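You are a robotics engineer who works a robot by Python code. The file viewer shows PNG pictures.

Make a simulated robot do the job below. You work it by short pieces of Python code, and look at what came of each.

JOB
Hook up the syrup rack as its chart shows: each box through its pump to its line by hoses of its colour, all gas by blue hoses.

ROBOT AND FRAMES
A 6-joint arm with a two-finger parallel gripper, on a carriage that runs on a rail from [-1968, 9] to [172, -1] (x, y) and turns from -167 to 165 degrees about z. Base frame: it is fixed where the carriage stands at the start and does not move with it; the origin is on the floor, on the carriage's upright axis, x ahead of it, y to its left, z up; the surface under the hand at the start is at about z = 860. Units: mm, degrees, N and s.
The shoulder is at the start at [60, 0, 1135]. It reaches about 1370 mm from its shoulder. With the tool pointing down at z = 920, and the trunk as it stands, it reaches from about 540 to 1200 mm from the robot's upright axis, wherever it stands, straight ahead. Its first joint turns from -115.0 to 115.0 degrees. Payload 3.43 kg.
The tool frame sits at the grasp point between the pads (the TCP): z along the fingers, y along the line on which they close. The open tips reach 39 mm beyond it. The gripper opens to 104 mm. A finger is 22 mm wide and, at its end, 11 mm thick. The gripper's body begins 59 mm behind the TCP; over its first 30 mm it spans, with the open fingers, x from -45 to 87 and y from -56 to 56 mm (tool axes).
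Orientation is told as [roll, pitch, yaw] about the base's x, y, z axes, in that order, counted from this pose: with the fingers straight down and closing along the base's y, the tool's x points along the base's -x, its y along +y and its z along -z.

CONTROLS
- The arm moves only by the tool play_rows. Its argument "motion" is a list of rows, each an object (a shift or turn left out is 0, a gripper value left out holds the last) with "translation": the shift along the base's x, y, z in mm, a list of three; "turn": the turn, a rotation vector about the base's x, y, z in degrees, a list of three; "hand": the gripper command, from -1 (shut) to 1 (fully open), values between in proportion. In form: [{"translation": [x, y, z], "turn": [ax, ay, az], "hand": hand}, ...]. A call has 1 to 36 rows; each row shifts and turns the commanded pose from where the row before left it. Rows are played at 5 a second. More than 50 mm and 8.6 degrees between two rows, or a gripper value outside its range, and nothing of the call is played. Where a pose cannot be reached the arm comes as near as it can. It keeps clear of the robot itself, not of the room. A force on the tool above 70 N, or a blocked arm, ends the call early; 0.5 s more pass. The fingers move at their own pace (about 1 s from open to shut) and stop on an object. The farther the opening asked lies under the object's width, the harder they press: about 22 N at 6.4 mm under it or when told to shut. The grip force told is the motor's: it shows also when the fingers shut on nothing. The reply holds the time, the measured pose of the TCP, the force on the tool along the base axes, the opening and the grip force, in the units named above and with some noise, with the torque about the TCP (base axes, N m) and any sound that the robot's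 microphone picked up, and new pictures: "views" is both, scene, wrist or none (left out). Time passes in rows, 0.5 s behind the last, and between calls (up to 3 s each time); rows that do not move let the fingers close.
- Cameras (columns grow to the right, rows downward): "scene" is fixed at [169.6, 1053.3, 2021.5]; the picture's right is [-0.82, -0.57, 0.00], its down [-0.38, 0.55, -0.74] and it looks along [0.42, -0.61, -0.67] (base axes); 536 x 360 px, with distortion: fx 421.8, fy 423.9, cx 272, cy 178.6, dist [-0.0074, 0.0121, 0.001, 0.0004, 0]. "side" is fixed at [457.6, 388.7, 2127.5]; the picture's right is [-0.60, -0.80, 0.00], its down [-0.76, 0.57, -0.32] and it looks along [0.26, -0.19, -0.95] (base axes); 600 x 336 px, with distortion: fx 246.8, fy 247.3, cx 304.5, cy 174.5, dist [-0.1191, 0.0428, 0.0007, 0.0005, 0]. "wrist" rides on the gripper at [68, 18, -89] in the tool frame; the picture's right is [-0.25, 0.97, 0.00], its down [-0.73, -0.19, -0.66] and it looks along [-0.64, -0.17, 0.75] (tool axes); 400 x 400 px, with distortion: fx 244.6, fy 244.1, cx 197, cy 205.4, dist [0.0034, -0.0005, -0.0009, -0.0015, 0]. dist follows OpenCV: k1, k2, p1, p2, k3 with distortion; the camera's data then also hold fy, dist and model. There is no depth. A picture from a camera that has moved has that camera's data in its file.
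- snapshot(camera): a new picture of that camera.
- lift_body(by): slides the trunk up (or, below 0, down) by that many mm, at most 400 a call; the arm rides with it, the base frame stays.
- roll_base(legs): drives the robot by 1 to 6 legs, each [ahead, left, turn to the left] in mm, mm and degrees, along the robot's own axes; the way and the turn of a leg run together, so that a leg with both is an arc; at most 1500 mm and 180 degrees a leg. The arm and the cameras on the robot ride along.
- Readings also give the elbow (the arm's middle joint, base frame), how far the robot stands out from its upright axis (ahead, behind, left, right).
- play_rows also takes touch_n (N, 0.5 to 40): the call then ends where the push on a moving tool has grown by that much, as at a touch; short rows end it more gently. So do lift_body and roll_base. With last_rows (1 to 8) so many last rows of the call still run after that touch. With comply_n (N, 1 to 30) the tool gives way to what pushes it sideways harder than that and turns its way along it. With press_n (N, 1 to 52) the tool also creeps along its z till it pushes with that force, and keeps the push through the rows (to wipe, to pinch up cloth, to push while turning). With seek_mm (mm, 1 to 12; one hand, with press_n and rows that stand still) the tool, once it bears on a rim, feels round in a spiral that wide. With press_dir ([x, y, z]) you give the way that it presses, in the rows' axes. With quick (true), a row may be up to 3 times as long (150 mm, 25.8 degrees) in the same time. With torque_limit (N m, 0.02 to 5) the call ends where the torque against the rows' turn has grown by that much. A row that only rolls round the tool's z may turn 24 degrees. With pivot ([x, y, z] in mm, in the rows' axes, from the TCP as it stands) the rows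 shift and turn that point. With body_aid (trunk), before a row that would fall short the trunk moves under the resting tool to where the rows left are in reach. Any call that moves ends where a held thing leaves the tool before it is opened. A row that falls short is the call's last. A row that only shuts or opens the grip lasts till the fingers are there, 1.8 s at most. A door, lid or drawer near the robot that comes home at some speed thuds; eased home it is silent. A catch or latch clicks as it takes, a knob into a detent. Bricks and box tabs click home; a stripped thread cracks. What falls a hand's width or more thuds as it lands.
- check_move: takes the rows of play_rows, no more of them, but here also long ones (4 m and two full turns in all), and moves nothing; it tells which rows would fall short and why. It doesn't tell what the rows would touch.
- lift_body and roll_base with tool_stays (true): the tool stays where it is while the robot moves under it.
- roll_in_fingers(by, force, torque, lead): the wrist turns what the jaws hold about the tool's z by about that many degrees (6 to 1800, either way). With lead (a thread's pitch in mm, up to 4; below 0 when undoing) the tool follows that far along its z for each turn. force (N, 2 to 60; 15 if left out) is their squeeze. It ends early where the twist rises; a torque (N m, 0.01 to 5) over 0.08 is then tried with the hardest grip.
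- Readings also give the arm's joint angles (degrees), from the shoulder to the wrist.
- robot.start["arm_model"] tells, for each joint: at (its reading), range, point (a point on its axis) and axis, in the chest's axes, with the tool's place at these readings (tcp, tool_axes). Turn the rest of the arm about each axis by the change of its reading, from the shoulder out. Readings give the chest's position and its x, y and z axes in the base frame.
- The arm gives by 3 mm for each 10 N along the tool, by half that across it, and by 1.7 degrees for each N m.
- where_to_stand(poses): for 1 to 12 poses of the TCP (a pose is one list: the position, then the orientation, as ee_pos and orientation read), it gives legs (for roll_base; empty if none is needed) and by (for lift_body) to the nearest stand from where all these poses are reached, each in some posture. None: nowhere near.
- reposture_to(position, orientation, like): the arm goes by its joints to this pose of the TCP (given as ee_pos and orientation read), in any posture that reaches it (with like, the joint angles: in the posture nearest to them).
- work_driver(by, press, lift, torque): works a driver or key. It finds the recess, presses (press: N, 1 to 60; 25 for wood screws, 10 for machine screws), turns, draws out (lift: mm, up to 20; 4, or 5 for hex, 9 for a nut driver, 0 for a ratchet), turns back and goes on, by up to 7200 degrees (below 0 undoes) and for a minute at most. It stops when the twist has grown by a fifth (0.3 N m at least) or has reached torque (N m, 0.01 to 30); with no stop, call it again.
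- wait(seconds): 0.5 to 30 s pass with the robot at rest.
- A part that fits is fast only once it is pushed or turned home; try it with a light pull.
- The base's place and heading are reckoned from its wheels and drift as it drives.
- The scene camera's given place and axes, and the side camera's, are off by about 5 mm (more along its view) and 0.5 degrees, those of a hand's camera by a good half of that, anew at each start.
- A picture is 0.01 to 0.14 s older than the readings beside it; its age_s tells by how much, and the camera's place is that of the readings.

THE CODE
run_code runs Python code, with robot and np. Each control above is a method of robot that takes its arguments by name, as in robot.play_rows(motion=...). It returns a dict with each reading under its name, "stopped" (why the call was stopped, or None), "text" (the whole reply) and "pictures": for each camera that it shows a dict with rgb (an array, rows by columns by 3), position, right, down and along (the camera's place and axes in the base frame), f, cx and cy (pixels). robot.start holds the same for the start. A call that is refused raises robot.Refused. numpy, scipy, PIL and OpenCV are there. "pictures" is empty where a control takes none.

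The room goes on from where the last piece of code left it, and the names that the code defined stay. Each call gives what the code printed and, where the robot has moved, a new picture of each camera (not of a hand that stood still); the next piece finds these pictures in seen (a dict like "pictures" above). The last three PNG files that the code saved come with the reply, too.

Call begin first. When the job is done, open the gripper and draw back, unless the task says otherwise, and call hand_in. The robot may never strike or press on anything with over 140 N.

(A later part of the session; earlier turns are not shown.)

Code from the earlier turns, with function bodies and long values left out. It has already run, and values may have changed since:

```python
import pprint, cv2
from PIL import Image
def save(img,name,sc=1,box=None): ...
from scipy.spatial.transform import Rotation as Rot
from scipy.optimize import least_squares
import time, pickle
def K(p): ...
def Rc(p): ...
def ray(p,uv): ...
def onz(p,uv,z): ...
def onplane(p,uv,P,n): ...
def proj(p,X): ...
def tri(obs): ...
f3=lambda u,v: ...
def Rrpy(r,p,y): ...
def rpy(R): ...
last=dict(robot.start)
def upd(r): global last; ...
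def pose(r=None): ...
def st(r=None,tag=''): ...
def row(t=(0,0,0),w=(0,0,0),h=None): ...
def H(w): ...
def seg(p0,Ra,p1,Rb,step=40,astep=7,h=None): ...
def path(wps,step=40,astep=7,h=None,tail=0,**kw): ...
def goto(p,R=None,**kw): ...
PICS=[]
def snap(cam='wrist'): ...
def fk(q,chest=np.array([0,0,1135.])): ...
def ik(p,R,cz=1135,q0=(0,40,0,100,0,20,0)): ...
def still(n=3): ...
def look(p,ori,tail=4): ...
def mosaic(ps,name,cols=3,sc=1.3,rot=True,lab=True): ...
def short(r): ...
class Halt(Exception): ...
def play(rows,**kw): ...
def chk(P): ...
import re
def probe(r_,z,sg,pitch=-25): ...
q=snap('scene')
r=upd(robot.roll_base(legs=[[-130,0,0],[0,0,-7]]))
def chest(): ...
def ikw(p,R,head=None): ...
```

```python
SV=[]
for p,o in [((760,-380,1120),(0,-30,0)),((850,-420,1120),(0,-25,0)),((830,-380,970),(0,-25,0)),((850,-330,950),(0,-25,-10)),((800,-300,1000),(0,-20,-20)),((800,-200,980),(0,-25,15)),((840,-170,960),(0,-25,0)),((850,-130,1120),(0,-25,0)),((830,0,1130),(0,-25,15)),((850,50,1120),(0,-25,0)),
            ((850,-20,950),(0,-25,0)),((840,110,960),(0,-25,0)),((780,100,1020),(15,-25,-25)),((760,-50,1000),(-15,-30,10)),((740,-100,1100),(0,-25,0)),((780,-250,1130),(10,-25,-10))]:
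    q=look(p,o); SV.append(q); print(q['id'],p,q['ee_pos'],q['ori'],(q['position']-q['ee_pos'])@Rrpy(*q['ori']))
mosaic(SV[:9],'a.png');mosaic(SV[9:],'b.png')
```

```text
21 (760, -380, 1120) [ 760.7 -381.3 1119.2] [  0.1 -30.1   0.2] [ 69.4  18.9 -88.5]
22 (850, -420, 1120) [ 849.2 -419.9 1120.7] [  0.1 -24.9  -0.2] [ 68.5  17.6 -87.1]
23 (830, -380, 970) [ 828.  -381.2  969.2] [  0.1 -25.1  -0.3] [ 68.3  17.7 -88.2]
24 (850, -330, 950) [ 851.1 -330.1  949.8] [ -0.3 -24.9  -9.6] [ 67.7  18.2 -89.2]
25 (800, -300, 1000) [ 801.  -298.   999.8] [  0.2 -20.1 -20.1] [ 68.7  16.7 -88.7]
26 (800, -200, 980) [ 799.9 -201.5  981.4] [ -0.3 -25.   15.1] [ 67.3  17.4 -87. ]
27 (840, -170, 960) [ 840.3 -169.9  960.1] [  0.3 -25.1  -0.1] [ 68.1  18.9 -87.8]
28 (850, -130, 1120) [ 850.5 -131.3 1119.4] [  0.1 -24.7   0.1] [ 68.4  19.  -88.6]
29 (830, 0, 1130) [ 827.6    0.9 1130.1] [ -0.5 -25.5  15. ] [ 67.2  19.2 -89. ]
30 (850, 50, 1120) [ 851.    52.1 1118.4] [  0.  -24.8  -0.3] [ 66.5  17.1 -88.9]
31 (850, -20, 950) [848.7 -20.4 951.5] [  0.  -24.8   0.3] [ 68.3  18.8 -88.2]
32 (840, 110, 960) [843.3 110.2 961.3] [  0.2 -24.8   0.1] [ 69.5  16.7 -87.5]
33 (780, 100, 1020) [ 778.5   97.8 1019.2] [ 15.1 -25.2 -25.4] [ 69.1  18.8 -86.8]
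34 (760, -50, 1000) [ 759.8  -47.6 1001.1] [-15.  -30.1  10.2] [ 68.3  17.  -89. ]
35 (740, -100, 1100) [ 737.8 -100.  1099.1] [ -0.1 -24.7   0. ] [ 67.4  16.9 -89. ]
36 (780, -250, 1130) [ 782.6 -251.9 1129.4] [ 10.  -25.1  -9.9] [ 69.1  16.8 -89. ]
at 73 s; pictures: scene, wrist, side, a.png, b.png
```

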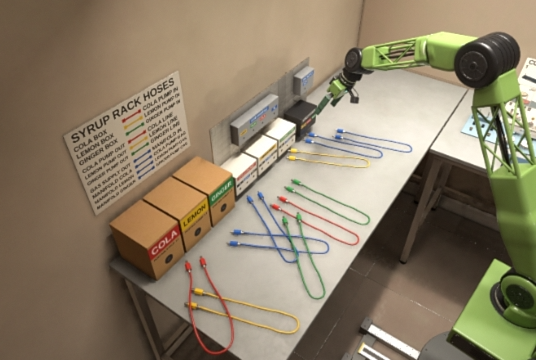

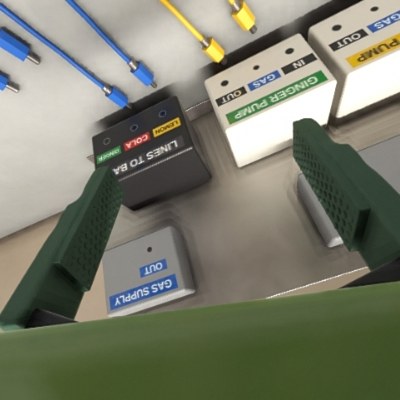

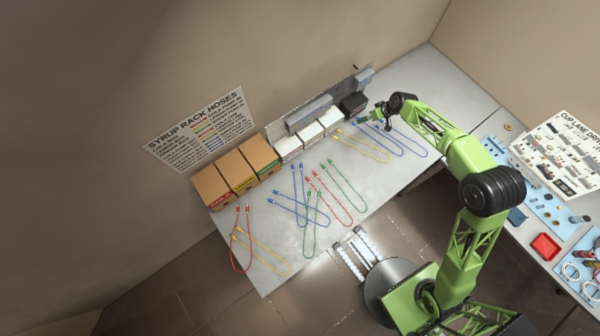

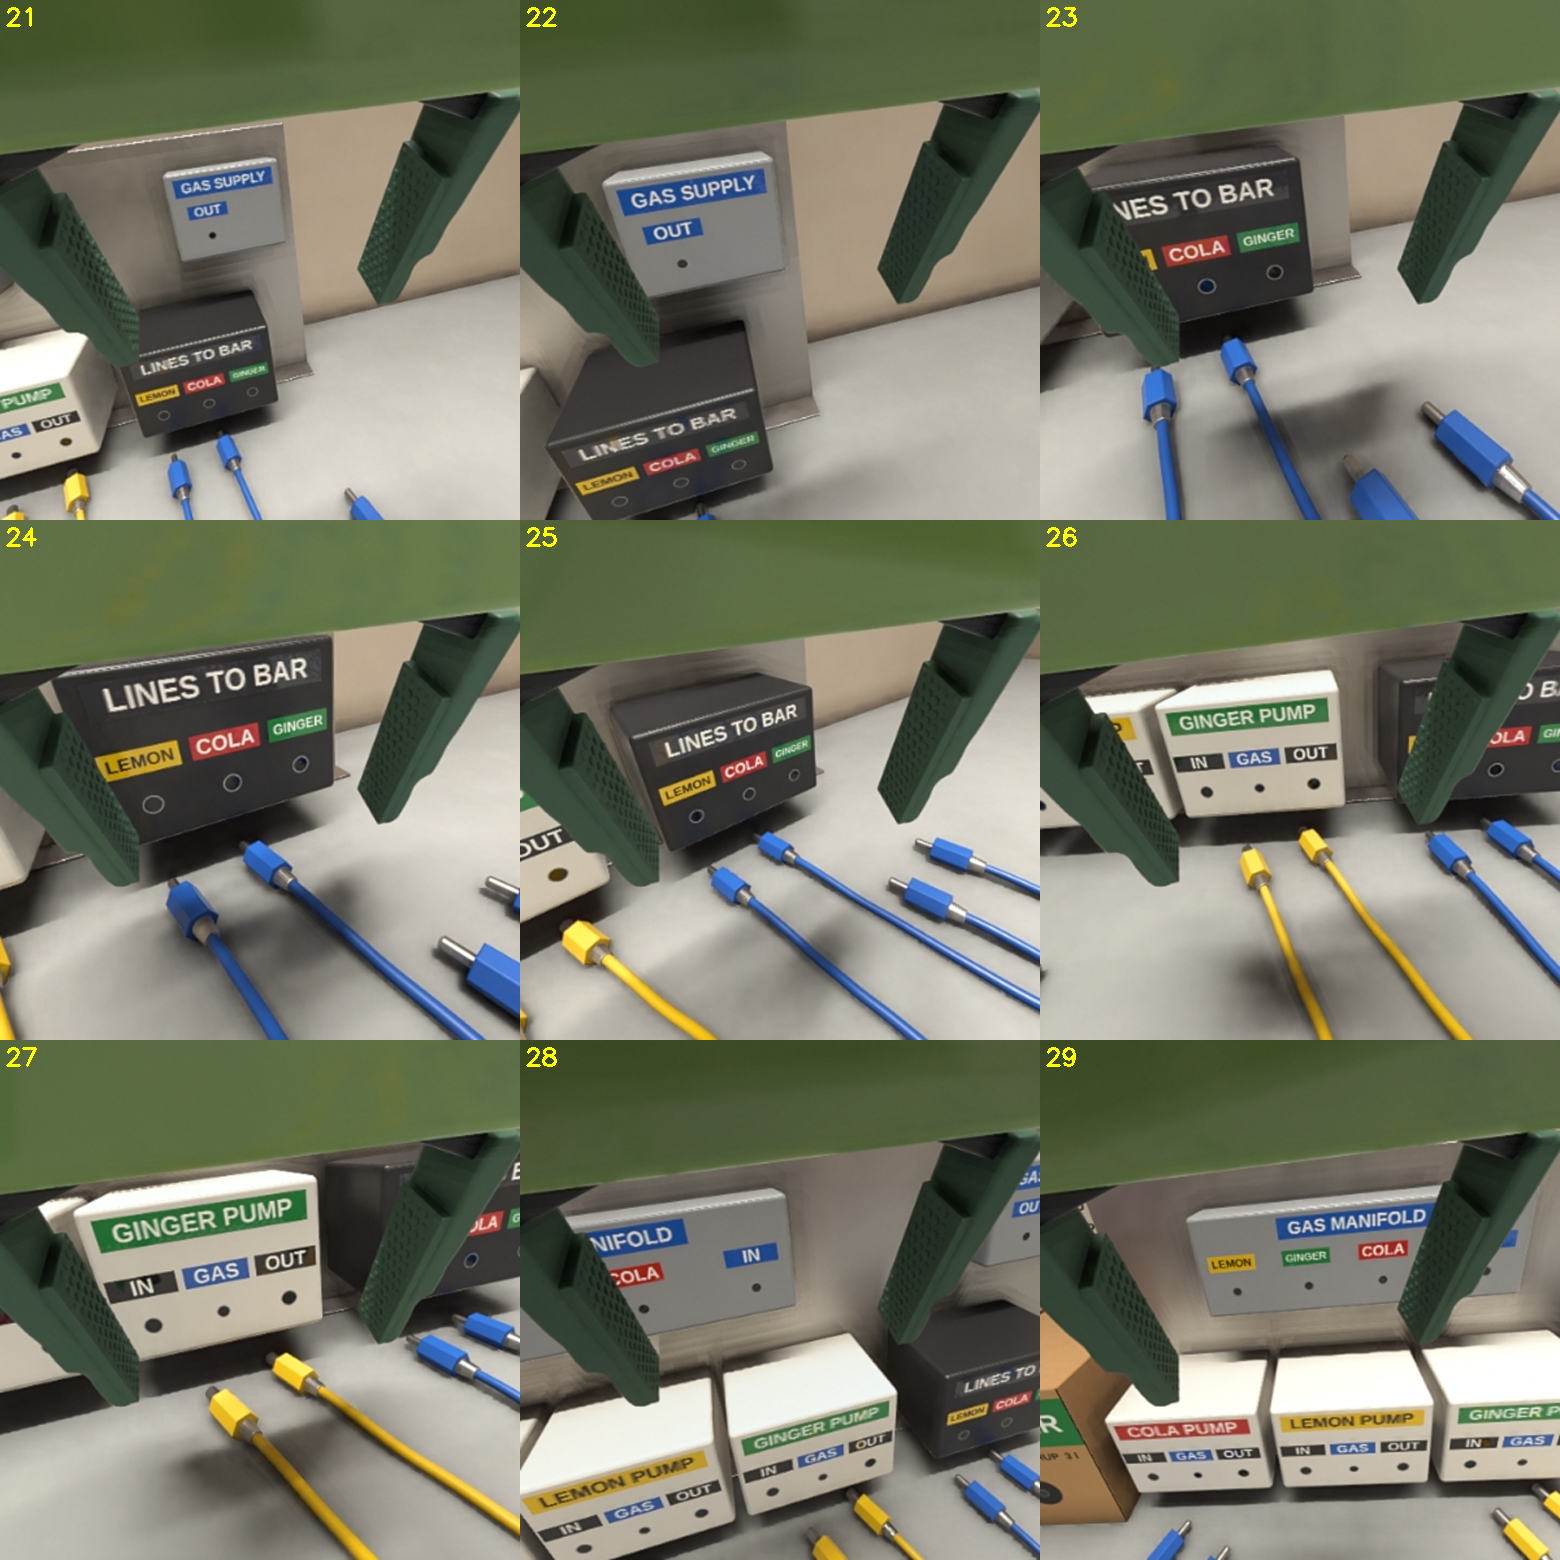

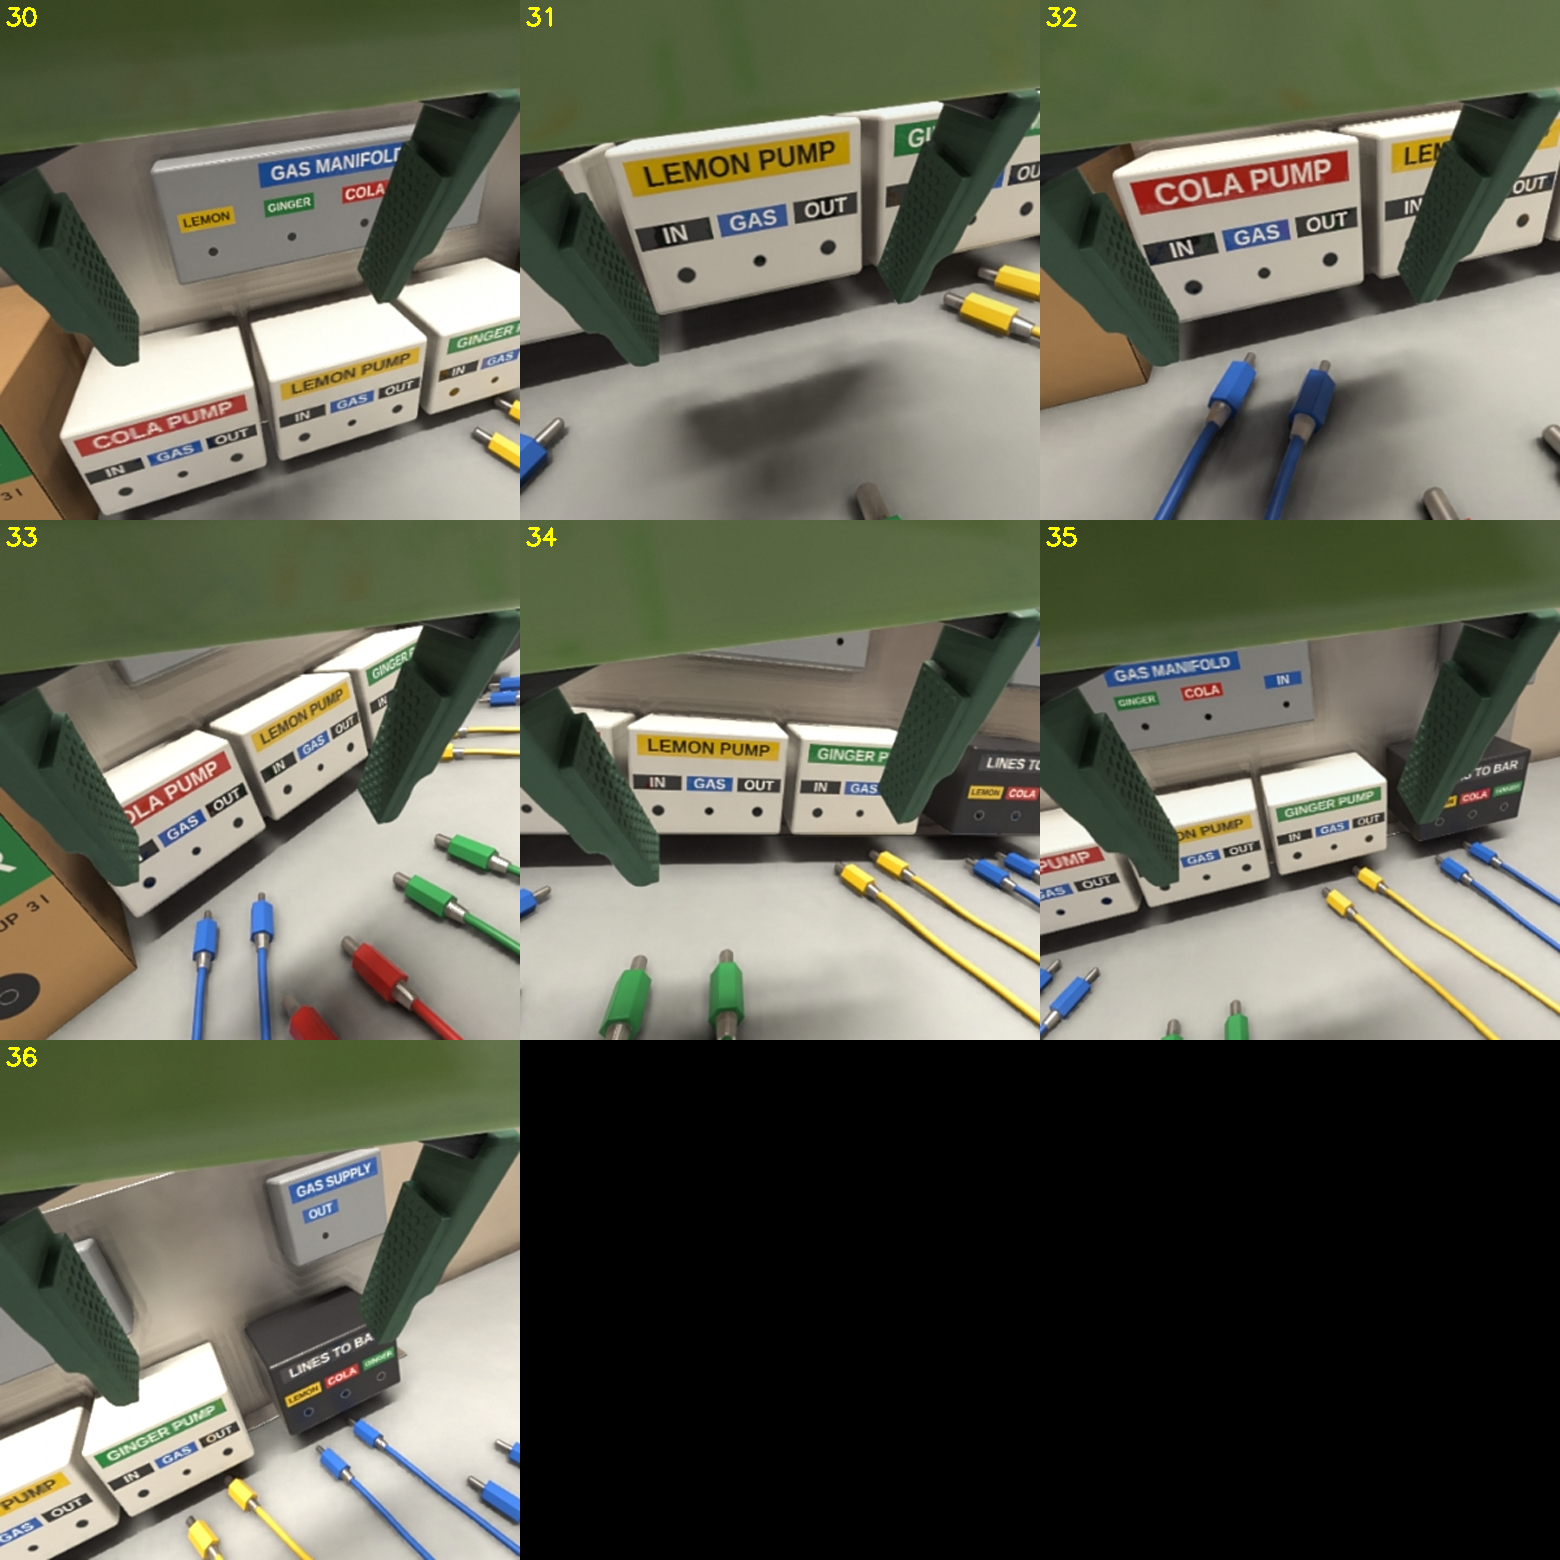

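```python
def m13(X,Y): return (399-((X+.5)/1.3-.5),399-((Y+.5)/1.3-.5))
CL={21:dict(sup=(212,235),Llem=(164,415),Lcol=(209,403),Lgin=(252,392),gOUT=(66,441),gGAS=(16,455)),
22:dict(sup=(162,264),Llem=(100,501),Lcol=(161,483),Lgin=(219,465)),
24:dict(Llem=(153,284),Lcol=(232,262),Lgin=(300,244)),
27:dict(gIN=(153,285),gGAS=(223,271),gOUT=(289,257)),
28:dict(mIN=(236,247),mCol=(124,269),gIN=(253,452),gGAS=(303,437),gOUT=(350,423),lIN=(64,509),lGAS=(124,491),lOUT=(181,473),sup=(506,196)),
29:dict(mLem=(197,251),mGin=(269,245),mCol=(343,240),cIN=(113,437),cGAS=(158,435),cOUT=(203,433),lIN=(266,430),lGAS=(314,428),lOUT=(363,426),mIN=(447,230)),
30:dict(mLem=(213,251),mGin=(292,237),mCol=(364,223),cIN=(125,491),cGAS=(183,474),cOUT=(236,457)),
31:dict(lIN=(166,275),lGAS=(239,260),lOUT=(308,247)),
32:dict(cIN=(153,287),cGAS=(224,273),cOUT=(290,259)),
35:dict(mGin=(105,206),mCol=(168,196),mIN=(246,184))}
PORT={}
for n in 'cIN cGAS cOUT lIN lGAS lOUT gIN gGAS gOUT Llem Lcol Lgin mLem mGin mCol mIN sup'.split():
    X,e=tri([(PICS[i],m13(*d[n])) for i,d in CL.items() if n in d]);PORT[n]=X;print(n,X,e)
def projf(p,X):
    c=(np.asarray(X,float)-p['position'])@Rc(p); x=c[...,0]/c[...,2];y=c[...,1]/c[...,2]
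    k1,k2,p1,p2,k3=p['dist'];r2=x*x+y*y;f=1+k1*r2+k2*r2*r2+k3*r2**3
    xd=x*f+2*p1*x*y+p2*(r2+2*x*x);yd=y*f+p1*(r2+2*y*y)+2*p2*x*y
    return np.stack([p['f']*xd+p['cx'],p['fy']*yd+p['cy']],-1)
def patch(p,X,half=12,res=0.2,U=(0,-1,0),V=(0,0,-1),halfv=None):
    g=np.arange(-half,half+1e-6,res);gv=g if halfv is None else np.arange(-halfv,halfv+1e-6,res);a,b=np.meshgrid(g,gv)
    P=np.array(X)+a[...,None]*np.array(U)+b[...,None]*np.array(V)
    uv=projf(p,P).astype(np.float32)
    return cv2.remap(p['rgb'],uv[...,0],uv[...,1],cv2.INTER_CUBIC),P,uv
rows=[]
for n in PORT:
    ims=[]
    for q in SV:
        uv=projf(q,PORT[n])
        ims.append(patch(q,PORT[n],10,.25)[0] if (5<uv[0]<395 and 5<uv[1]<320) else np.zeros((81,81,3),np.uint8))
    rows.append(np.hstack(ims))
Image.fromarray(np.vstack(rows)).save('a.png')
```

```text
cIN [919.  163.9 921.8] [1.4, 1.4, 1.6]
cGAS [918.5 121.2 921.8] [1.3, 1.2, 1.6]
cOUT [917.9  79.4 922.6] [1.3, 1.3, 2.1]
lIN [919.7  24.7 920.4] [0.3, 0.4, 0.4]
lGAS [919.  -17.9 921.3] [0.4, 0.4, 0.3]
lOUT [919.1 -60.5 921.2] [0.4, 0.3, 0.6]
gIN [ 916.7 -116.4  923.4] [1.0, 0.7]
gGAS [ 916.8 -158.1  922.8] [0.3, 0.9, 0.8]
gOUT [ 917.2 -200.2  922.6] [0.2, 0.4, 0.2]
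Llem [ 914.6 -290.7  923.9] [0.4, 0.4, 0.3]
Lcol [ 913.7 -334.3  924.5] [0.3, 0.4, 0.2]
Lgin [ 914.  -377.9  923.8] [0.5, 0.6, 0.3]
mLem [ 961.7   65.6 1081.5] [0.1, 0.1]
mGin [ 966.2    6.1 1079. ] [0.8, 0.7, 0.5]
mCol [ 966.9  -53.8 1078.4] [0.3, 0.7, 0.3, 0.7]
mIN [ 966.6 -133.9 1079. ] [0.6, 0.5, 0.4]
sup [ 965.5 -368.7 1077.8] [0.2, 1.2, 0.8]
at 73 s; pictures: a.png
```

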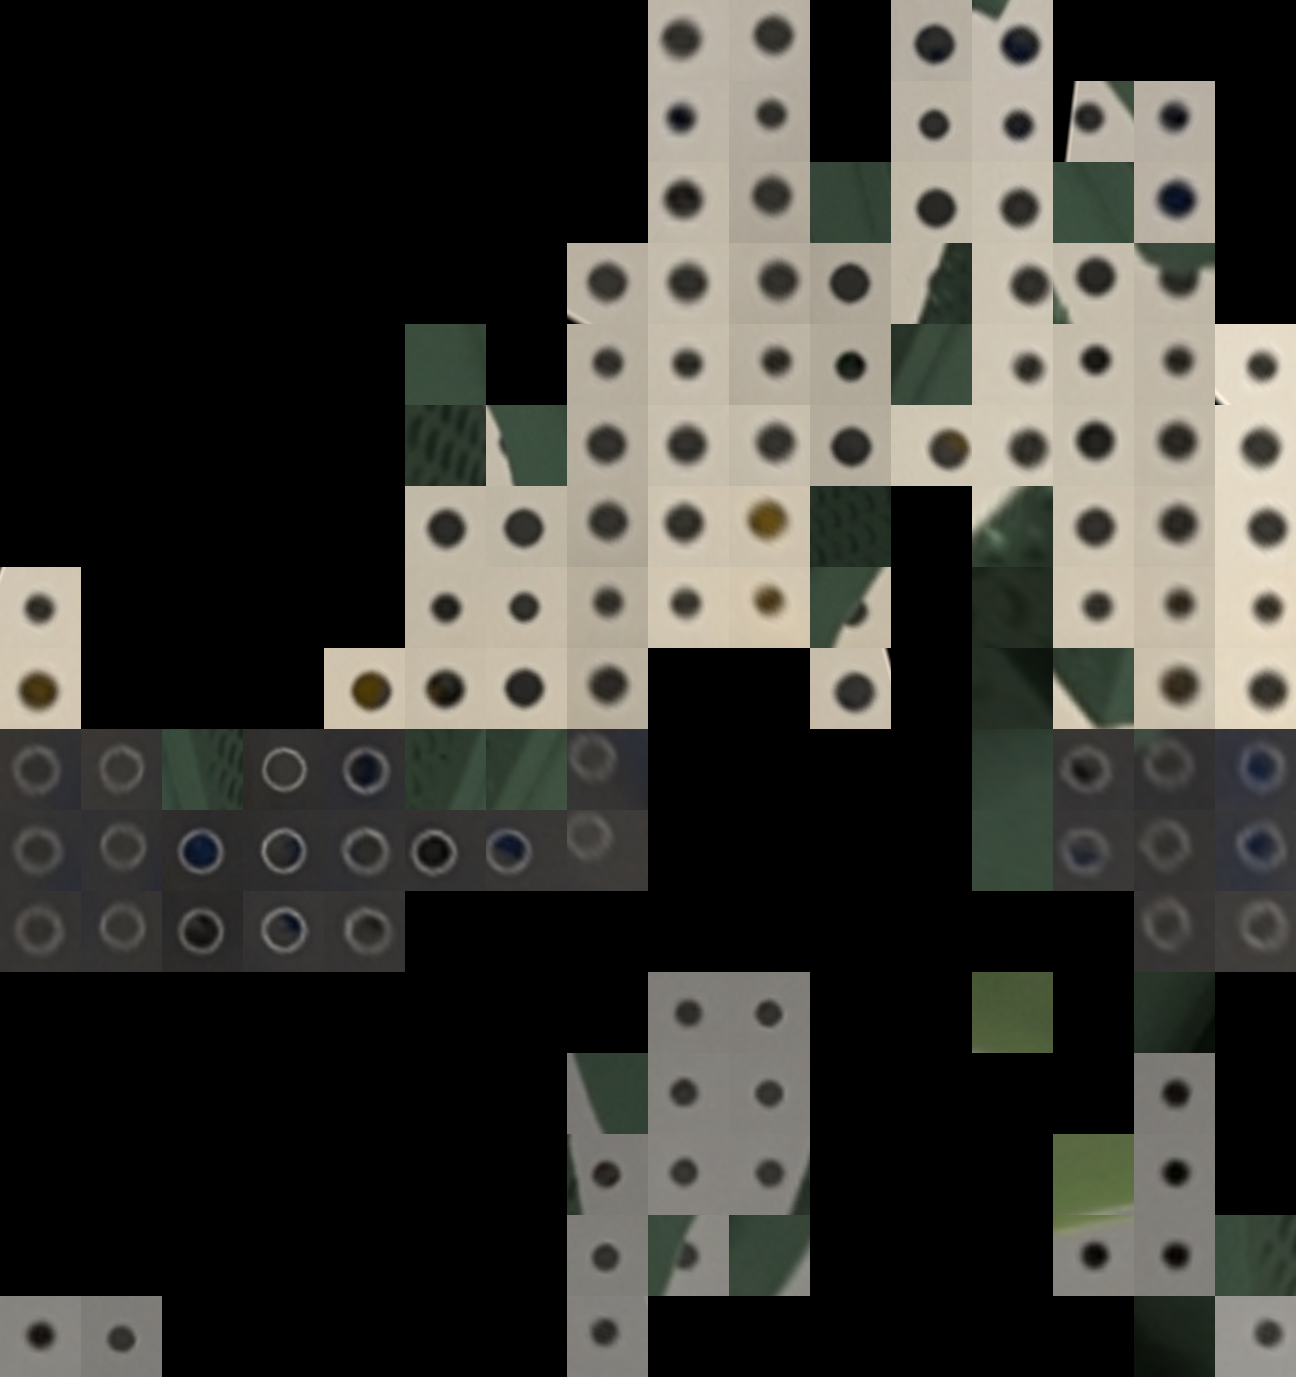

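```python
def kind(n): return 'ring' if n[0] in 'LB' else ('gas' if ('GAS' in n or n[0] in 'ms') else 'syr')
def templ(k,res=.2,half=7.5):
    g=np.arange(-half,half+1e-6,res);a,b=np.meshgrid(g,g);r=np.hypot(a,b)
    t={'ring':np.exp(-((r-5.0)/.9)**2),'gas':1/(1+np.exp(-(r-3.55)/.4)),'syr':1/(1+np.exp(-(r-4.8)/.4))}[k]
    return t.astype(np.float32)
def findhole(p,X,k,search=6,res=.2):
    uv=projf(p,X)
    if not(6<uv[0]<394 and 6<uv[1]<394): return None,0,None
    if ((np.array(X)-p['position'])@Rc(p))[2]<30: return None,0,None
    hf=6.6 if k=='gas' else 7.6
    im,P,uvs=patch(p,X,hf+search,res)
    g=im.astype(np.float32); g=g.min(2) if k=='ring' else g[...,2]
    T=templ(k,res,hf);m=cv2.matchTemplate(g,T,cv2.TM_CCOEFF_NORMED)
    i,j=np.unravel_index(m.argmax(),m.shape)
    if not(0<i<m.shape[0]-1 and 0<j<m.shape[1]-1): return None,0,None
    di=.5*(m[i-1,j]-m[i+1,j])/(m[i-1,j]-2*m[i,j]+m[i+1,j]);dj=.5*(m[i,j-1]-m[i,j+1])/(m[i,j-1]-2*m[i,j]+m[i,j+1])
    o=T.shape[0]//2;Xh=P[i+o,j+o]+res*np.array([0,-dj,-di])
    return projf(p,Xh),float(m[i,j]),Xh
OBS=[]
for q in SV:
    for n in PORT:
        uv,sc,_=findhole(q,PORT[n],kind(n))
        if uv is not None and sc>(0.6 if kind(n)=='ring' else 0.95): OBS.append((q['id'],n,uv))
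print(len(OBS))
# nominal mount
Ms=[Rrpy(*q['ori']).T@Rc(q) for q in SV];RM=Rot.from_matrix(Ms).mean().as_matrix()
TM=np.mean([(q['position']-q['ee_pos'])@Rrpy(*q['ori']) for q in SV],0);print(TM,np.round(RM.T,4).tolist())
print('rot scatter',np.round(np.std([Rot.from_matrix(M@RM.T).as_rotvec(degrees=True) for M in Ms],0),3).tolist())
def rv(w): return Rot.from_rotvec(np.radians(w)).as_matrix()
def setcam(q,pos,R):
    d=dict(q);d['position']=pos;d['right'],d['down'],d['along']=R.T;return d
def BA(OBS,mode,perview=None):
    names=sorted({o[1] for o in OBS});ids=sorted({o[0] for o in OBS})
    def cams(x):
        C={}
        for k,i in enumerate(ids):
            q=PICS[i]
            if mode=='cam': pos,R=q['position'],Rc(q)
            else: Rt=Rrpy(*q['ori']);pos,R=q['ee_pos']+Rt@TM,Rt@RM
            pos=pos+R@x[:3];R=R@rv(x[3:6])
            if perview:
                d=x[6+3*len(names)+6*k:][:6];pos=pos+d[:3];R=rv(d[3:])@R
            C[i]=setcam(q,pos,R)
        return C
    def f(x):
        C=cams(x);X=dict(zip(names,x[6:6+3*len(names)].reshape(-1,3)))
        r=np.concatenate([projf(C[i],X[n])-uv for i,n,uv in OBS])/0.15
        pr=[x[:3]/3,x[3:6]/.3]
        if perview: pr.append((x[6+3*len(names):].reshape(-1,6)/np.repeat(perview,3)).ravel())
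        return np.concatenate([r]+pr)
    x0=np.r_[np.zeros(6),np.concatenate([PORT[n] for n in names]),np.zeros(6*len(ids) if perview else 0)]
    s_=least_squares(f,x0,loss='soft_l1',f_scale=3);x=s_.x
    print(mode,perview,'rms px',round(np.sqrt(np.mean(s_.fun[:2*len(OBS)]**2))*.15,3),'mount',np.round(x[:6],2).tolist())
    return x,dict(zip(names,x[6:6+3*len(names)].reshape(-1,3))),cams(x),x[6+3*len(names):].reshape(-1,6)
for mode in('cam','ee'): BA(OBS,mode)
for mode in('cam','ee'):
    x,Xs,C,pv=BA(OBS,mode,(0.7,0.15));print(np.round(pv.std(0),2).tolist())
    for n in PORT: print(n,Xs[n],end='; ')
    print()
```

```text
104
[ 68.2  17.9 -88.3] [[-0.2531, 0.9674, -0.0002], [-0.7296, -0.191, -0.6566], [-0.6353, -0.1661, 0.7542]]
rot scatter [0.093, 0.082, 0.075]
cam None rms px 0.588 mount [-0.21, -4.18, -1.54, 0.28, -0.1, 0.01]
ee None rms px 0.538 mount [-0.63, -6.64, 3.51, 0.21, 0.02, 0.01]
cam (0.7, 0.15) rms px 0.032 mount [0.54, -3.23, -1.48, 0.16, -0.02, -0.03]
[0.42, 0.47, 0.39, 0.04, 0.06, 0.06]
cIN [914.6 164.7 919.9]; cGAS [914.5 122.7 919.9]; cOUT [914.5  80.7 919.9]; lIN [914.3  24.6 919.9]; lGAS [914.2 -17.4 919.9]; lOUT [914.2 -59.4 919.9]; gIN [ 913.9 -115.5  919.9]; gGAS [ 913.7 -157.5  919.9]; gOUT [ 913.6 -199.5  920. ]; Llem [ 913.2 -288.6  920.1]; Lcol [ 913.1 -332.6  920.2]; Lgin [ 913.1 -376.7  920. ]; mLem [ 964.6   67.6 1075.1]; mGin [ 964.1    7.6 1075.2]; mCol [ 964.3  -52.4 1075. ]; mIN [ 963.6 -132.5 1075.2]; sup [ 962.7 -367.6 1075.3]; 
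ee (0.7, 0.15) rms px 0.03 mount [-1.23, -3.26, 0.63, 0.22, -0.07, 0.01]
[0.22, 0.44, 0.27, 0.05, 0.05, 0.06]
cIN [916.4 162.4 918.6]; cGAS [916.1 120.4 918.7]; cOUT [916.   78.4 918.7]; lIN [915.6  22.3 918.8]; lGAS [915.4 -19.6 918.8]; lOUT [915.4 -61.7 918.7]; gIN [ 915.  -117.7  918.8]; gGAS [ 914.8 -159.7  918.7]; gOUT [ 914.7 -201.6  918.7]; Llem [ 914.4 -290.7  918.7]; Lcol [ 914.2 -334.7  918.7]; Lgin [ 914.2 -378.8  918.6]; mLem [ 966.4   65.3 1073.6]; mGin [ 965.4    5.2 1073.8]; mCol [ 965.4  -54.8 1073.7]; mIN [ 964.9 -134.8 1073.7]; sup [ 964.2 -369.9 1073.6];
at 73 s; pictures: none, as the robot has not moved
```

```python
def toolpose(q):
    R1=Rrpy(*q['ori']);R2=Rc(q)@RM.T;R=Rot.from_matrix([R1,R2]).mean().as_matrix()
    p2=q['position']-R2@TM
    return 0.65*q['ee_pos']+0.35*p2,R
def BA2(OBS,perview=(0.5,0.08)):
    names=sorted({o[1] for o in OBS});ids=sorted({o[0] for o in OBS});TP={i:toolpose(PICS[i]) for i in ids}
    def cams(x):
        C={}
        for k,i in enumerate(ids):
            pt,Rt=TP[i];d=x[6+3*len(names)+6*k:][:6];pt=pt+d[:3];Rt=rv(d[3:])@Rt
            C[i]=setcam(PICS[i],pt+Rt@(TM+x[:3]),Rt@RM@rv(x[3:6]))
        return C
    def f(x):
        C=cams(x);X=dict(zip(names,x[6:6+3*len(names)].reshape(-1,3)))
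        r=np.concatenate([projf(C[i],X[n])-uv for i,n,uv in OBS])/0.08
        return np.concatenate([r,x[:3]/2,x[3:6]/.3,(x[6+3*len(names):].reshape(-1,6)/np.repeat(perview,3)).ravel()])
    x0=np.r_[np.zeros(6),np.concatenate([PORT[n] for n in names]),np.zeros(6*len(ids))]
    s_=least_squares(f,x0,loss='soft_l1',f_scale=3);x=s_.x
    cov=np.linalg.inv(s_.jac.T@s_.jac)
    print('rms px',round(np.sqrt(np.mean(s_.fun[:2*len(OBS)]**2))*.08,3),'mount',np.round(x[:6],2).tolist(),'sd',np.round(np.sqrt(np.diag(cov))[:6],2).tolist())
    return x,dict(zip(names,x[6:6+3*len(names)].reshape(-1,3))),cams(x),x[6+3*len(names):].reshape(-1,6)
x,Xs,C,pv=BA2(OBS);print(np.round(pv.std(0),2).tolist())
TC=TM+x[:3];RC=RM@rv(x[3:6]);PORT.update(Xs);print(TC,PORT)
def cam(q):
    pt,Rt=toolpose(q);return setcam(q,pt+Rt@TC,Rt@RC)
def camtool(q): return setcam(q,TC,RC)
def top(c,X,half=45,res=.2,z=869):
    return patch(c,[X[0],X[1],z],half,res,U=(0,-1,0),V=(-1,0,0))[0]
def grid(im,half,res,step=10):
    im=im.copy()
    for t in np.arange(-(half//step)*step,half+1e-6,step):
        k=int(round((t+half)/res));col=(255,0,255) if t==0 else (255,255,255)
        im[k:k+1,::4]=col;im[::4,k:k+1]=col
    return im
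ims=[grid(top(C[i],X),45,.2) for i,X in ((34,(790,-32)),(33,(790,-32)),(33,(785,80)),(32,(870,115)),(27,(890,-150)),(23,(815,-435)))]
mosaic(ims,'a.png',3,1.15,rot=False)
```

```text
rms px 0.028 mount [2.79, 0.07, 2.26, 0.22, -0.05, -0.01] sd [0.84, 0.73, 1.31, 0.08, 0.06, 0.05]
[0.27, 0.42, 0.23, 0.03, 0.02, 0.03]
[ 71.   17.9 -86. ] {'cIN': array([915.6, 163.2, 918.8]), 'cGAS': array([915.4, 121.2, 918.8]), 'cOUT': array([915.3,  79.2, 918.8]), 'lIN': array([915. ,  23.2, 918.8]), 'lGAS': array([914.8, -18.8, 918.8]), 'lOUT': array([914.8, -60.8, 918.8]), 'gIN': array([ 914.5, -116.9,  918.9]), 'gGAS': array([ 914.3, -158.9,  918.9]), 'gOUT': array([ 914.2, -200.9,  918.9]), 'Llem': array([ 913.8, -289.9,  918.9]), 'Lcol': array([ 913.7, -333.9,  918.9]), 'Lgin': array([ 913.7, -378. ,  918.8]), 'mLem': array([ 965.5,   66.1, 1073.8]), 'mGin': array([ 964.8,    6.1, 1073.9]), 'mCol': array([ 964.9,  -53.9, 1073.9]), 'mIN': array([ 964.4, -134. , 1073.9]), 'sup': array([ 963.5, -369. , 1073.9])}
at 73 s; pictures: a.png
```

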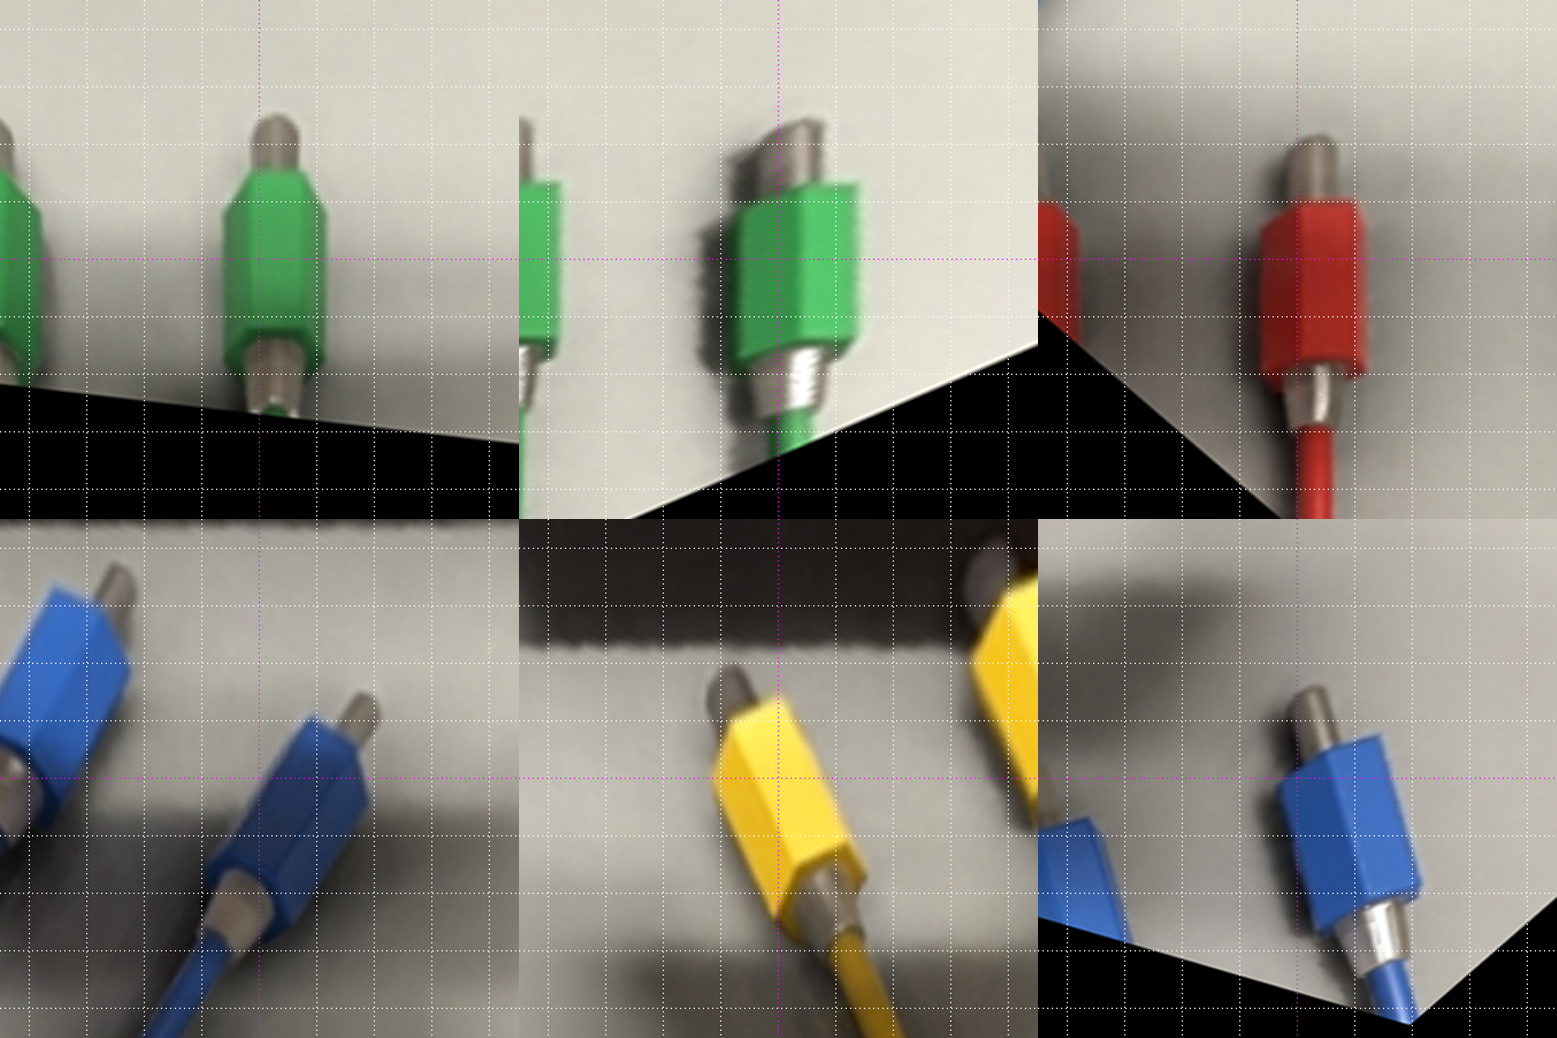

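```python
from scipy.spatial import ConvexHull
DIM=dict(R=9.0,L=26.0,tl=14.0,fl=12.0,f0=5.6,f1=4.3,h=2.9)
def softpoly(uv,G,sig):
    h=ConvexHull(uv,qhull_options='QJ');d=(G@h.equations[:,:2].T+h.equations[:,2]).max(1)
    return 1/(1+np.exp(np.clip(d/sig,-30,30))),d
TH=np.linspace(0,2*np.pi,16,endpoint=False)
def circ(x,r): return np.c_[np.full(16,x),r*np.cos(TH),r*np.sin(TH)]
def plugR(yaw,pitch,roll): return Rot.from_euler('ZYX',[yaw,pitch,roll],degrees=True).as_matrix()
def hexv(D):
    a=np.radians(60*np.arange(6));ring=np.c_[np.zeros(6),D['R']*np.cos(a),D['R']*np.sin(a)]
    return ring+[D['L']/2,0,0],ring-[D['L']/2,0,0]
def plugmasks(c,X,Rp,G,rt,D=DIM,sig=.45):
    P=lambda V: projf(c,V@Rp.T+X)
    cl=(c['position']-X)@Rp;F,B=hexv(D);L2=D['L']/2
    hull,dh=softpoly(P(np.vstack([F,B])),G,sig)
    faces=[]
    for k in range(6):
        V=np.array([F[k],F[(k+1)%6],B[(k+1)%6],B[k]]);m=V.mean(0);n=m/np.linalg.norm(m)
        faces.append(softpoly(P(V),G,sig)[0] if (cl-m)@n>1 else np.zeros(len(G)))
    faces.append(softpoly(P(B),G,sig)[0] if cl[0]<-L2-1 else (softpoly(P(F),G,sig)[0] if cl[0]>L2+1 else np.zeros(len(G))))
    faces=np.array(faces)+1e-12;faces=faces/faces.sum(0)*hull
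    fer,df=softpoly(P(np.vstack([circ(-L2,D['f0']),circ(-L2-D['fl'],D['f1'])])),G,sig)
    tip,dt=softpoly(P(np.vstack([circ(L2,rt),circ(L2+D['tl']-1,rt),circ(L2+D['tl'],rt-.8)])),G,sig)
    hose,do=softpoly(P(np.vstack([circ(-L2-D['fl'],D['h']),circ(-L2-D['fl']-25,D['h'])])),G,sig)
    if cl[0]<-L2: faces=faces*(1-fer)
    else: fer=fer*(1-hull)
    if cl[0]>L2: faces=faces*(1-tip)
    else: tip=tip*(1-hull)
    if cl[0]<-L2-D['fl']: faces=faces*(1-hose);fer=fer*(1-hose)
    else: hose=hose*(1-fer)*(1-hull)
    return faces,fer,tip,hose,dh,dt,df
CW=dict(r=(1,-.5,-.5),g=(-.5,1,-.5),b=(-.8,-.2,1),y=(.6,.4,-1))
def chroma(im,col): return im.astype(np.float32)@np.array(CW[col],np.float32)
def roi(c,X,Rp,rt,D=DIM,marg=5):
    F,B=hexv(D);uv=projf(c,np.vstack([F,B])@Rp.T+X)
    lo=np.clip(np.floor(uv.min(0)-marg),0,399).astype(int);hi=np.clip(np.ceil(uv.max(0)+marg),0,399).astype(int)
    a,b=np.meshgrid(np.arange(lo[0],hi[0]+1),np.arange(lo[1],hi[1]+1));G=np.c_[a.ravel(),b.ravel()]
    d=softpoly(uv,G.astype(float),.5)[1];return G[d<marg]
def plugres(c,X,Rp,G,obs,rt,D=DIM,sig=.5):
    faces,fer,tip,hose,*_=plugmasks(c,X,Rp,G.astype(float),rt,D,sig)
    A=np.vstack([faces,hose[None],np.ones((1,len(G)))]).T
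    m=np.percentile(obs,90);pri=np.r_[np.full(8,m*.8),0];lam=1.0
    co=np.linalg.solve(A.T@A+lam*np.eye(9),A.T@obs+lam*pri)
    return (A@co-obs)/m
def drawplug(c,X,Rp,rt,sc=6,half=None,D=DIM,rot=True,extra=()):
    u0=projf(c,X);dist=np.linalg.norm(c['position']-X);half=half or int(34*245/dist)
    sc=400/(2*half);M=np.array([[sc,0,200-sc*u0[0]],[0,sc,200-sc*u0[1]]])
    im=cv2.warpAffine(c['rgb'],M,(400,400),flags=cv2.INTER_CUBIC)
    Q=lambda V:(projf(c,V@Rp.T+X)@M[:,:2].T+M[:,2])
    F,B=hexv(D);L2=D['L']/2
    for V in (np.vstack([F,B]),np.vstack([circ(L2,rt),circ(L2+D['tl']-1,rt),circ(L2+D['tl'],rt-.8)]),np.vstack([circ(-L2,D['f0']),circ(-L2-D['fl'],D['f1'])])):
        uv=Q(V);h=ConvexHull(uv);cv2.polylines(im,[np.round(uv[h.vertices]*16).astype(np.int32)],True,(255,0,255),1,cv2.LINE_AA,4)
    for uv in np.vstack([Q(F),Q(B)]): cv2.circle(im,tuple(int(round(t)) for t in uv),1,(0,255,255),-1)
    for E in extra:
        uv=projf(c,E)@M[:,:2].T+M[:,2];cv2.polylines(im,[np.round(uv*16).astype(np.int32)],True,(255,255,0),1,cv2.LINE_AA,4)
    return np.ascontiguousarray(im[::-1,::-1]) if rot else im
RT=dict(r=4.2,g=4.2,y=4.2,b=3.0)
def fitmulti(cs,x0,col,free,D=None):
    # x=[X,Y,Z,yaw,pitch,roll,R,L]
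    x=np.array(list(x0)+[DIM['R'],DIM['L']],float)[:8];free=np.array(free)
    for it,(marg,sig) in enumerate(((9,1.5),(5,.6),(4,.5))):
        DD=lambda x:dict(DIM,R=x[6],L=x[7])
        Gs=[roi(c,x[:3],plugR(*x[3:6]),RT[col],DD(x),marg) for c in cs]
        ob=[(cv2.GaussianBlur(chroma(c['rgb'],col),(0,0),2) if it==0 else chroma(c['rgb'],col))[G[:,1],G[:,0]] for c,G in zip(cs,Gs)]
        def f(z):
            y=x.copy();y[free]+=z
            return np.concatenate([plugres(c,y[:3],plugR(*y[3:6]),G,o,RT[col],DD(y),sig) for c,G,o in zip(cs,Gs,ob)])
        def jac(z):
            f0=f(z);return np.array([(f(z+.03*e)-f0)/.03 for e in np.eye(len(z))]).T
        s_=least_squares(f,np.zeros(len(free)),jac=jac,loss='soft_l1',f_scale=.15,max_nfev=25,xtol=1e-3,ftol=1e-4);x[free]+=s_.x
    return x,float(np.sqrt(np.mean(s_.fun**2)))
ims=[];t0=time.time()
for ids,x0,col in (((33,34),(786,-35,868,0,0,0),'g'),((27,26,34,36,35),(882,-152,868,25,0,0),'y'),((32,33,35),(863,110,868,-30,0,0),'b'),((23,25),(805,-444,868,17,0,0),'b')):
    x,e=fitmulti([C[i] for i in ids],x0,col,range(8));print(np.round(x,2).tolist(),e,time.time()-t0)
    ims+=[drawplug(C[i],x[:3],plugR(*x[3:6]),RT[col],D=dict(DIM,R=x[6],L=x[7])) for i in ids]
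mosaic(ims,'a.png',4,1,rot=False)
```

```text
[785.83, -34.66, 868.69, 0.01, -0.31, -1.64, 8.85, 25.81] 0.060810452486831736 1.8261685371398926
[882.18, -151.96, 868.2, 24.66, -0.94, -2.5, 8.82, 26.02] 0.06517641470077519 7.830421686172485
[861.02, 110.16, 867.81, -32.08, -1.26, 2.16, 9.2, 25.97] 0.11363517641849344 10.631274223327637
[804.47, -444.24, 867.98, 16.4, -0.45, 3.36, 9.01, 25.98] 0.049138510295901806 12.667034149169922
at 73 s; pictures: a.png
```

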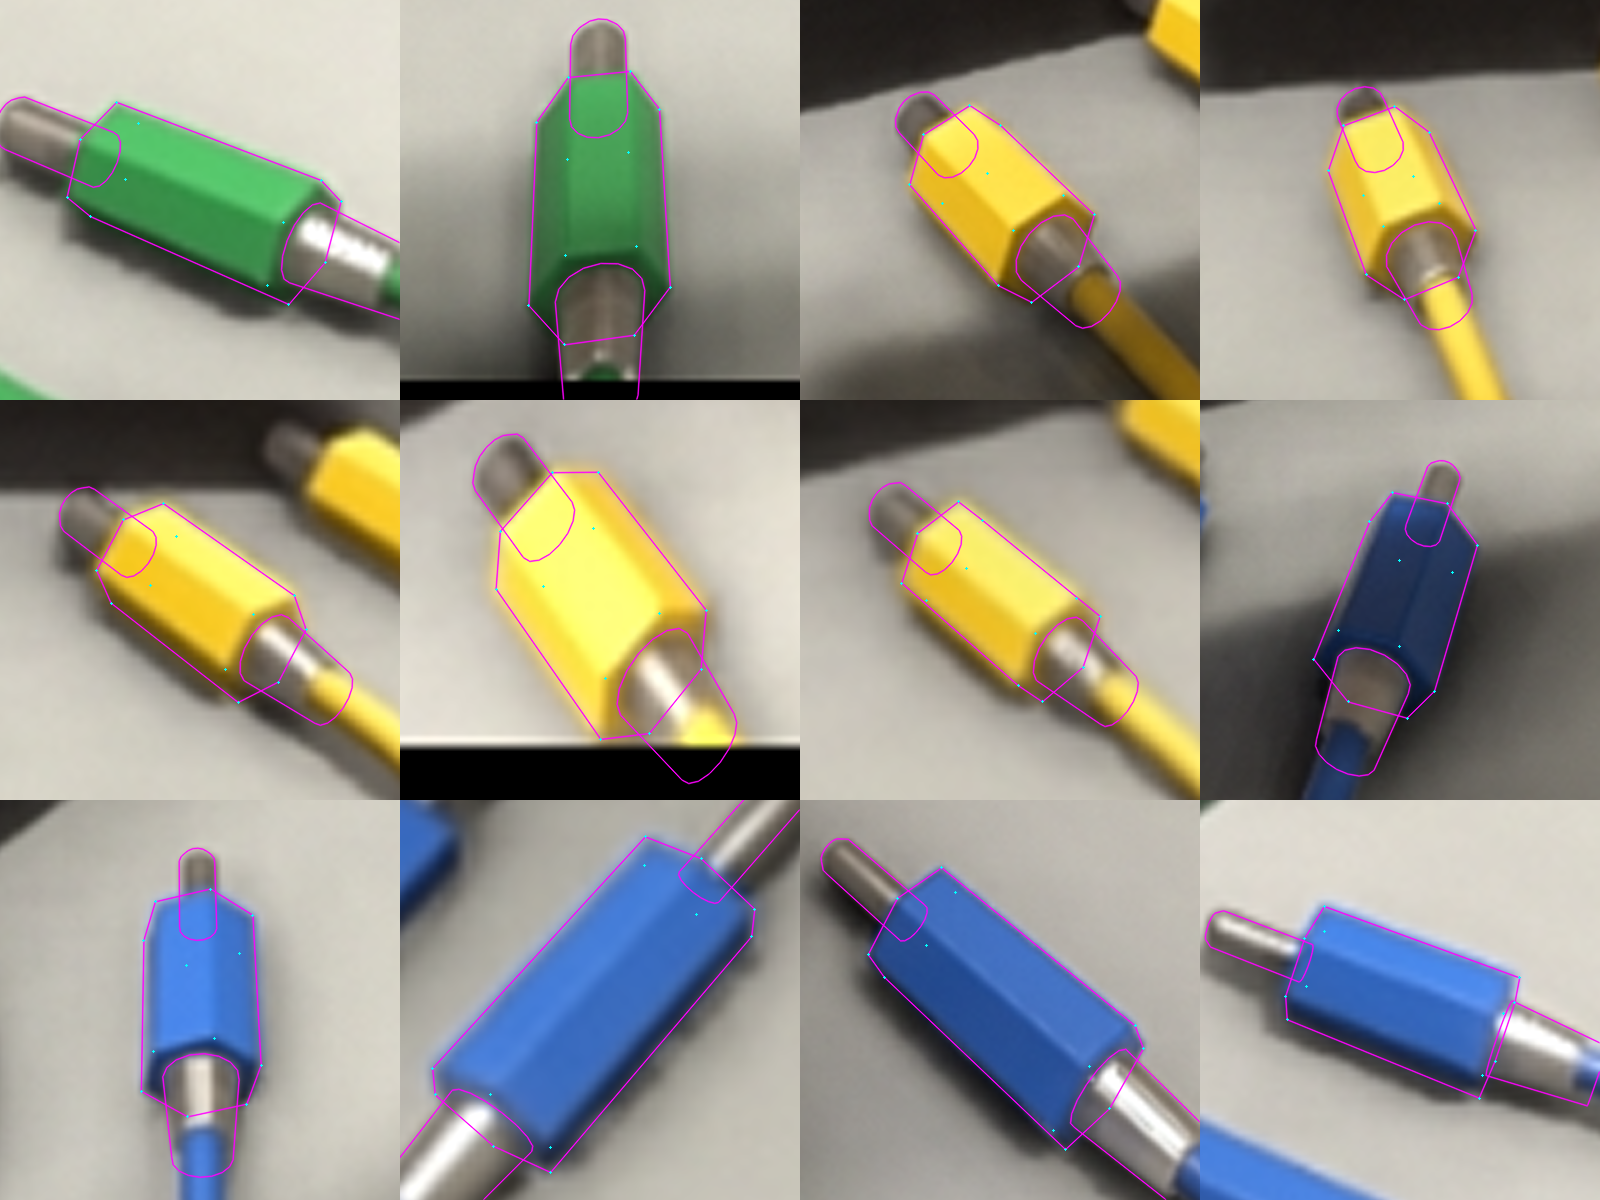

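```python
DIM.update(fl=10.0,f0=5.3,f1=3.9)
TH_=22
r=path([([840,-70,1000],Rrpy(0,-TH_,0)),([840,-70,912],None)],h=H(30),tail=3);st()
q=snap();
r=play([row((0,0,-1))]*16,touch_n=3);st()
r=upd(robot.wait(seconds=.6));st();print(last.get('mean force'))
q2=snap()
r=play([row((0,0,10))]*3+[row()]*2);st()
def drawfing(c,pt,Rt,w,im=None,sc=3):
    im=cv2.resize(c['rgb'],None,fx=sc,fy=sc,interpolation=cv2.INTER_CUBIC) if im is None else im
    for s_ in(-1,1):
        V=np.array([[-11,s_*w/2,-20],[-11,s_*w/2,39],[11,s_*w/2,39],[11,s_*w/2,-20]])
        uv=(projf(c,V@Rt.T+pt)+.5)*sc-.5;cv2.polylines(im,[np.round(uv*16).astype(np.int32)],False,(255,0,255),1,cv2.LINE_AA,4)
    return im
Image.fromarray(drawfing(camtool(q),np.zeros(3),np.eye(3),q['w'])[::-1,::-1]).save('a.png')
Image.fromarray(drawfing(camtool(SV[0]),np.zeros(3),np.eye(3),SV[0]['w'])[::-1,::-1]).save('b.png')
```

```text
t 75.9 pos [841.0, -68.9, 910.8] ori [0.2, -22.1, -0.3] F [0.0, 0.5, -0.6] M [-0.01, -0.03, 0.0] w 30.2 0.1   []
 t 79.5 pos [840.6, -69.6, 896.0] ori [0.2, -22.1, -0.3] F [0.3, 0.0, -0.6] M [0.0, 0.03, -0.01] w 30.2 0.0   []
 t 80.1 pos [840.6, -69.5, 896.1] ori [0.2, -22.1, -0.3] F [0.7, -0.2, -1.0] M [0.0, 0.01, 0.03] w 30.2 0.2   []
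[-0.1, -0.35, 0.12]
 t 81.2 pos [840.3, -68.9, 926.7] ori [0.1, -22.1, -0.3] F [0.5, -1.0, -1.2] M [0.0, -0.02, -0.01] w 30.2 0.1   []
at 81 s; pictures: scene, wrist, side, a.png, b.png
```

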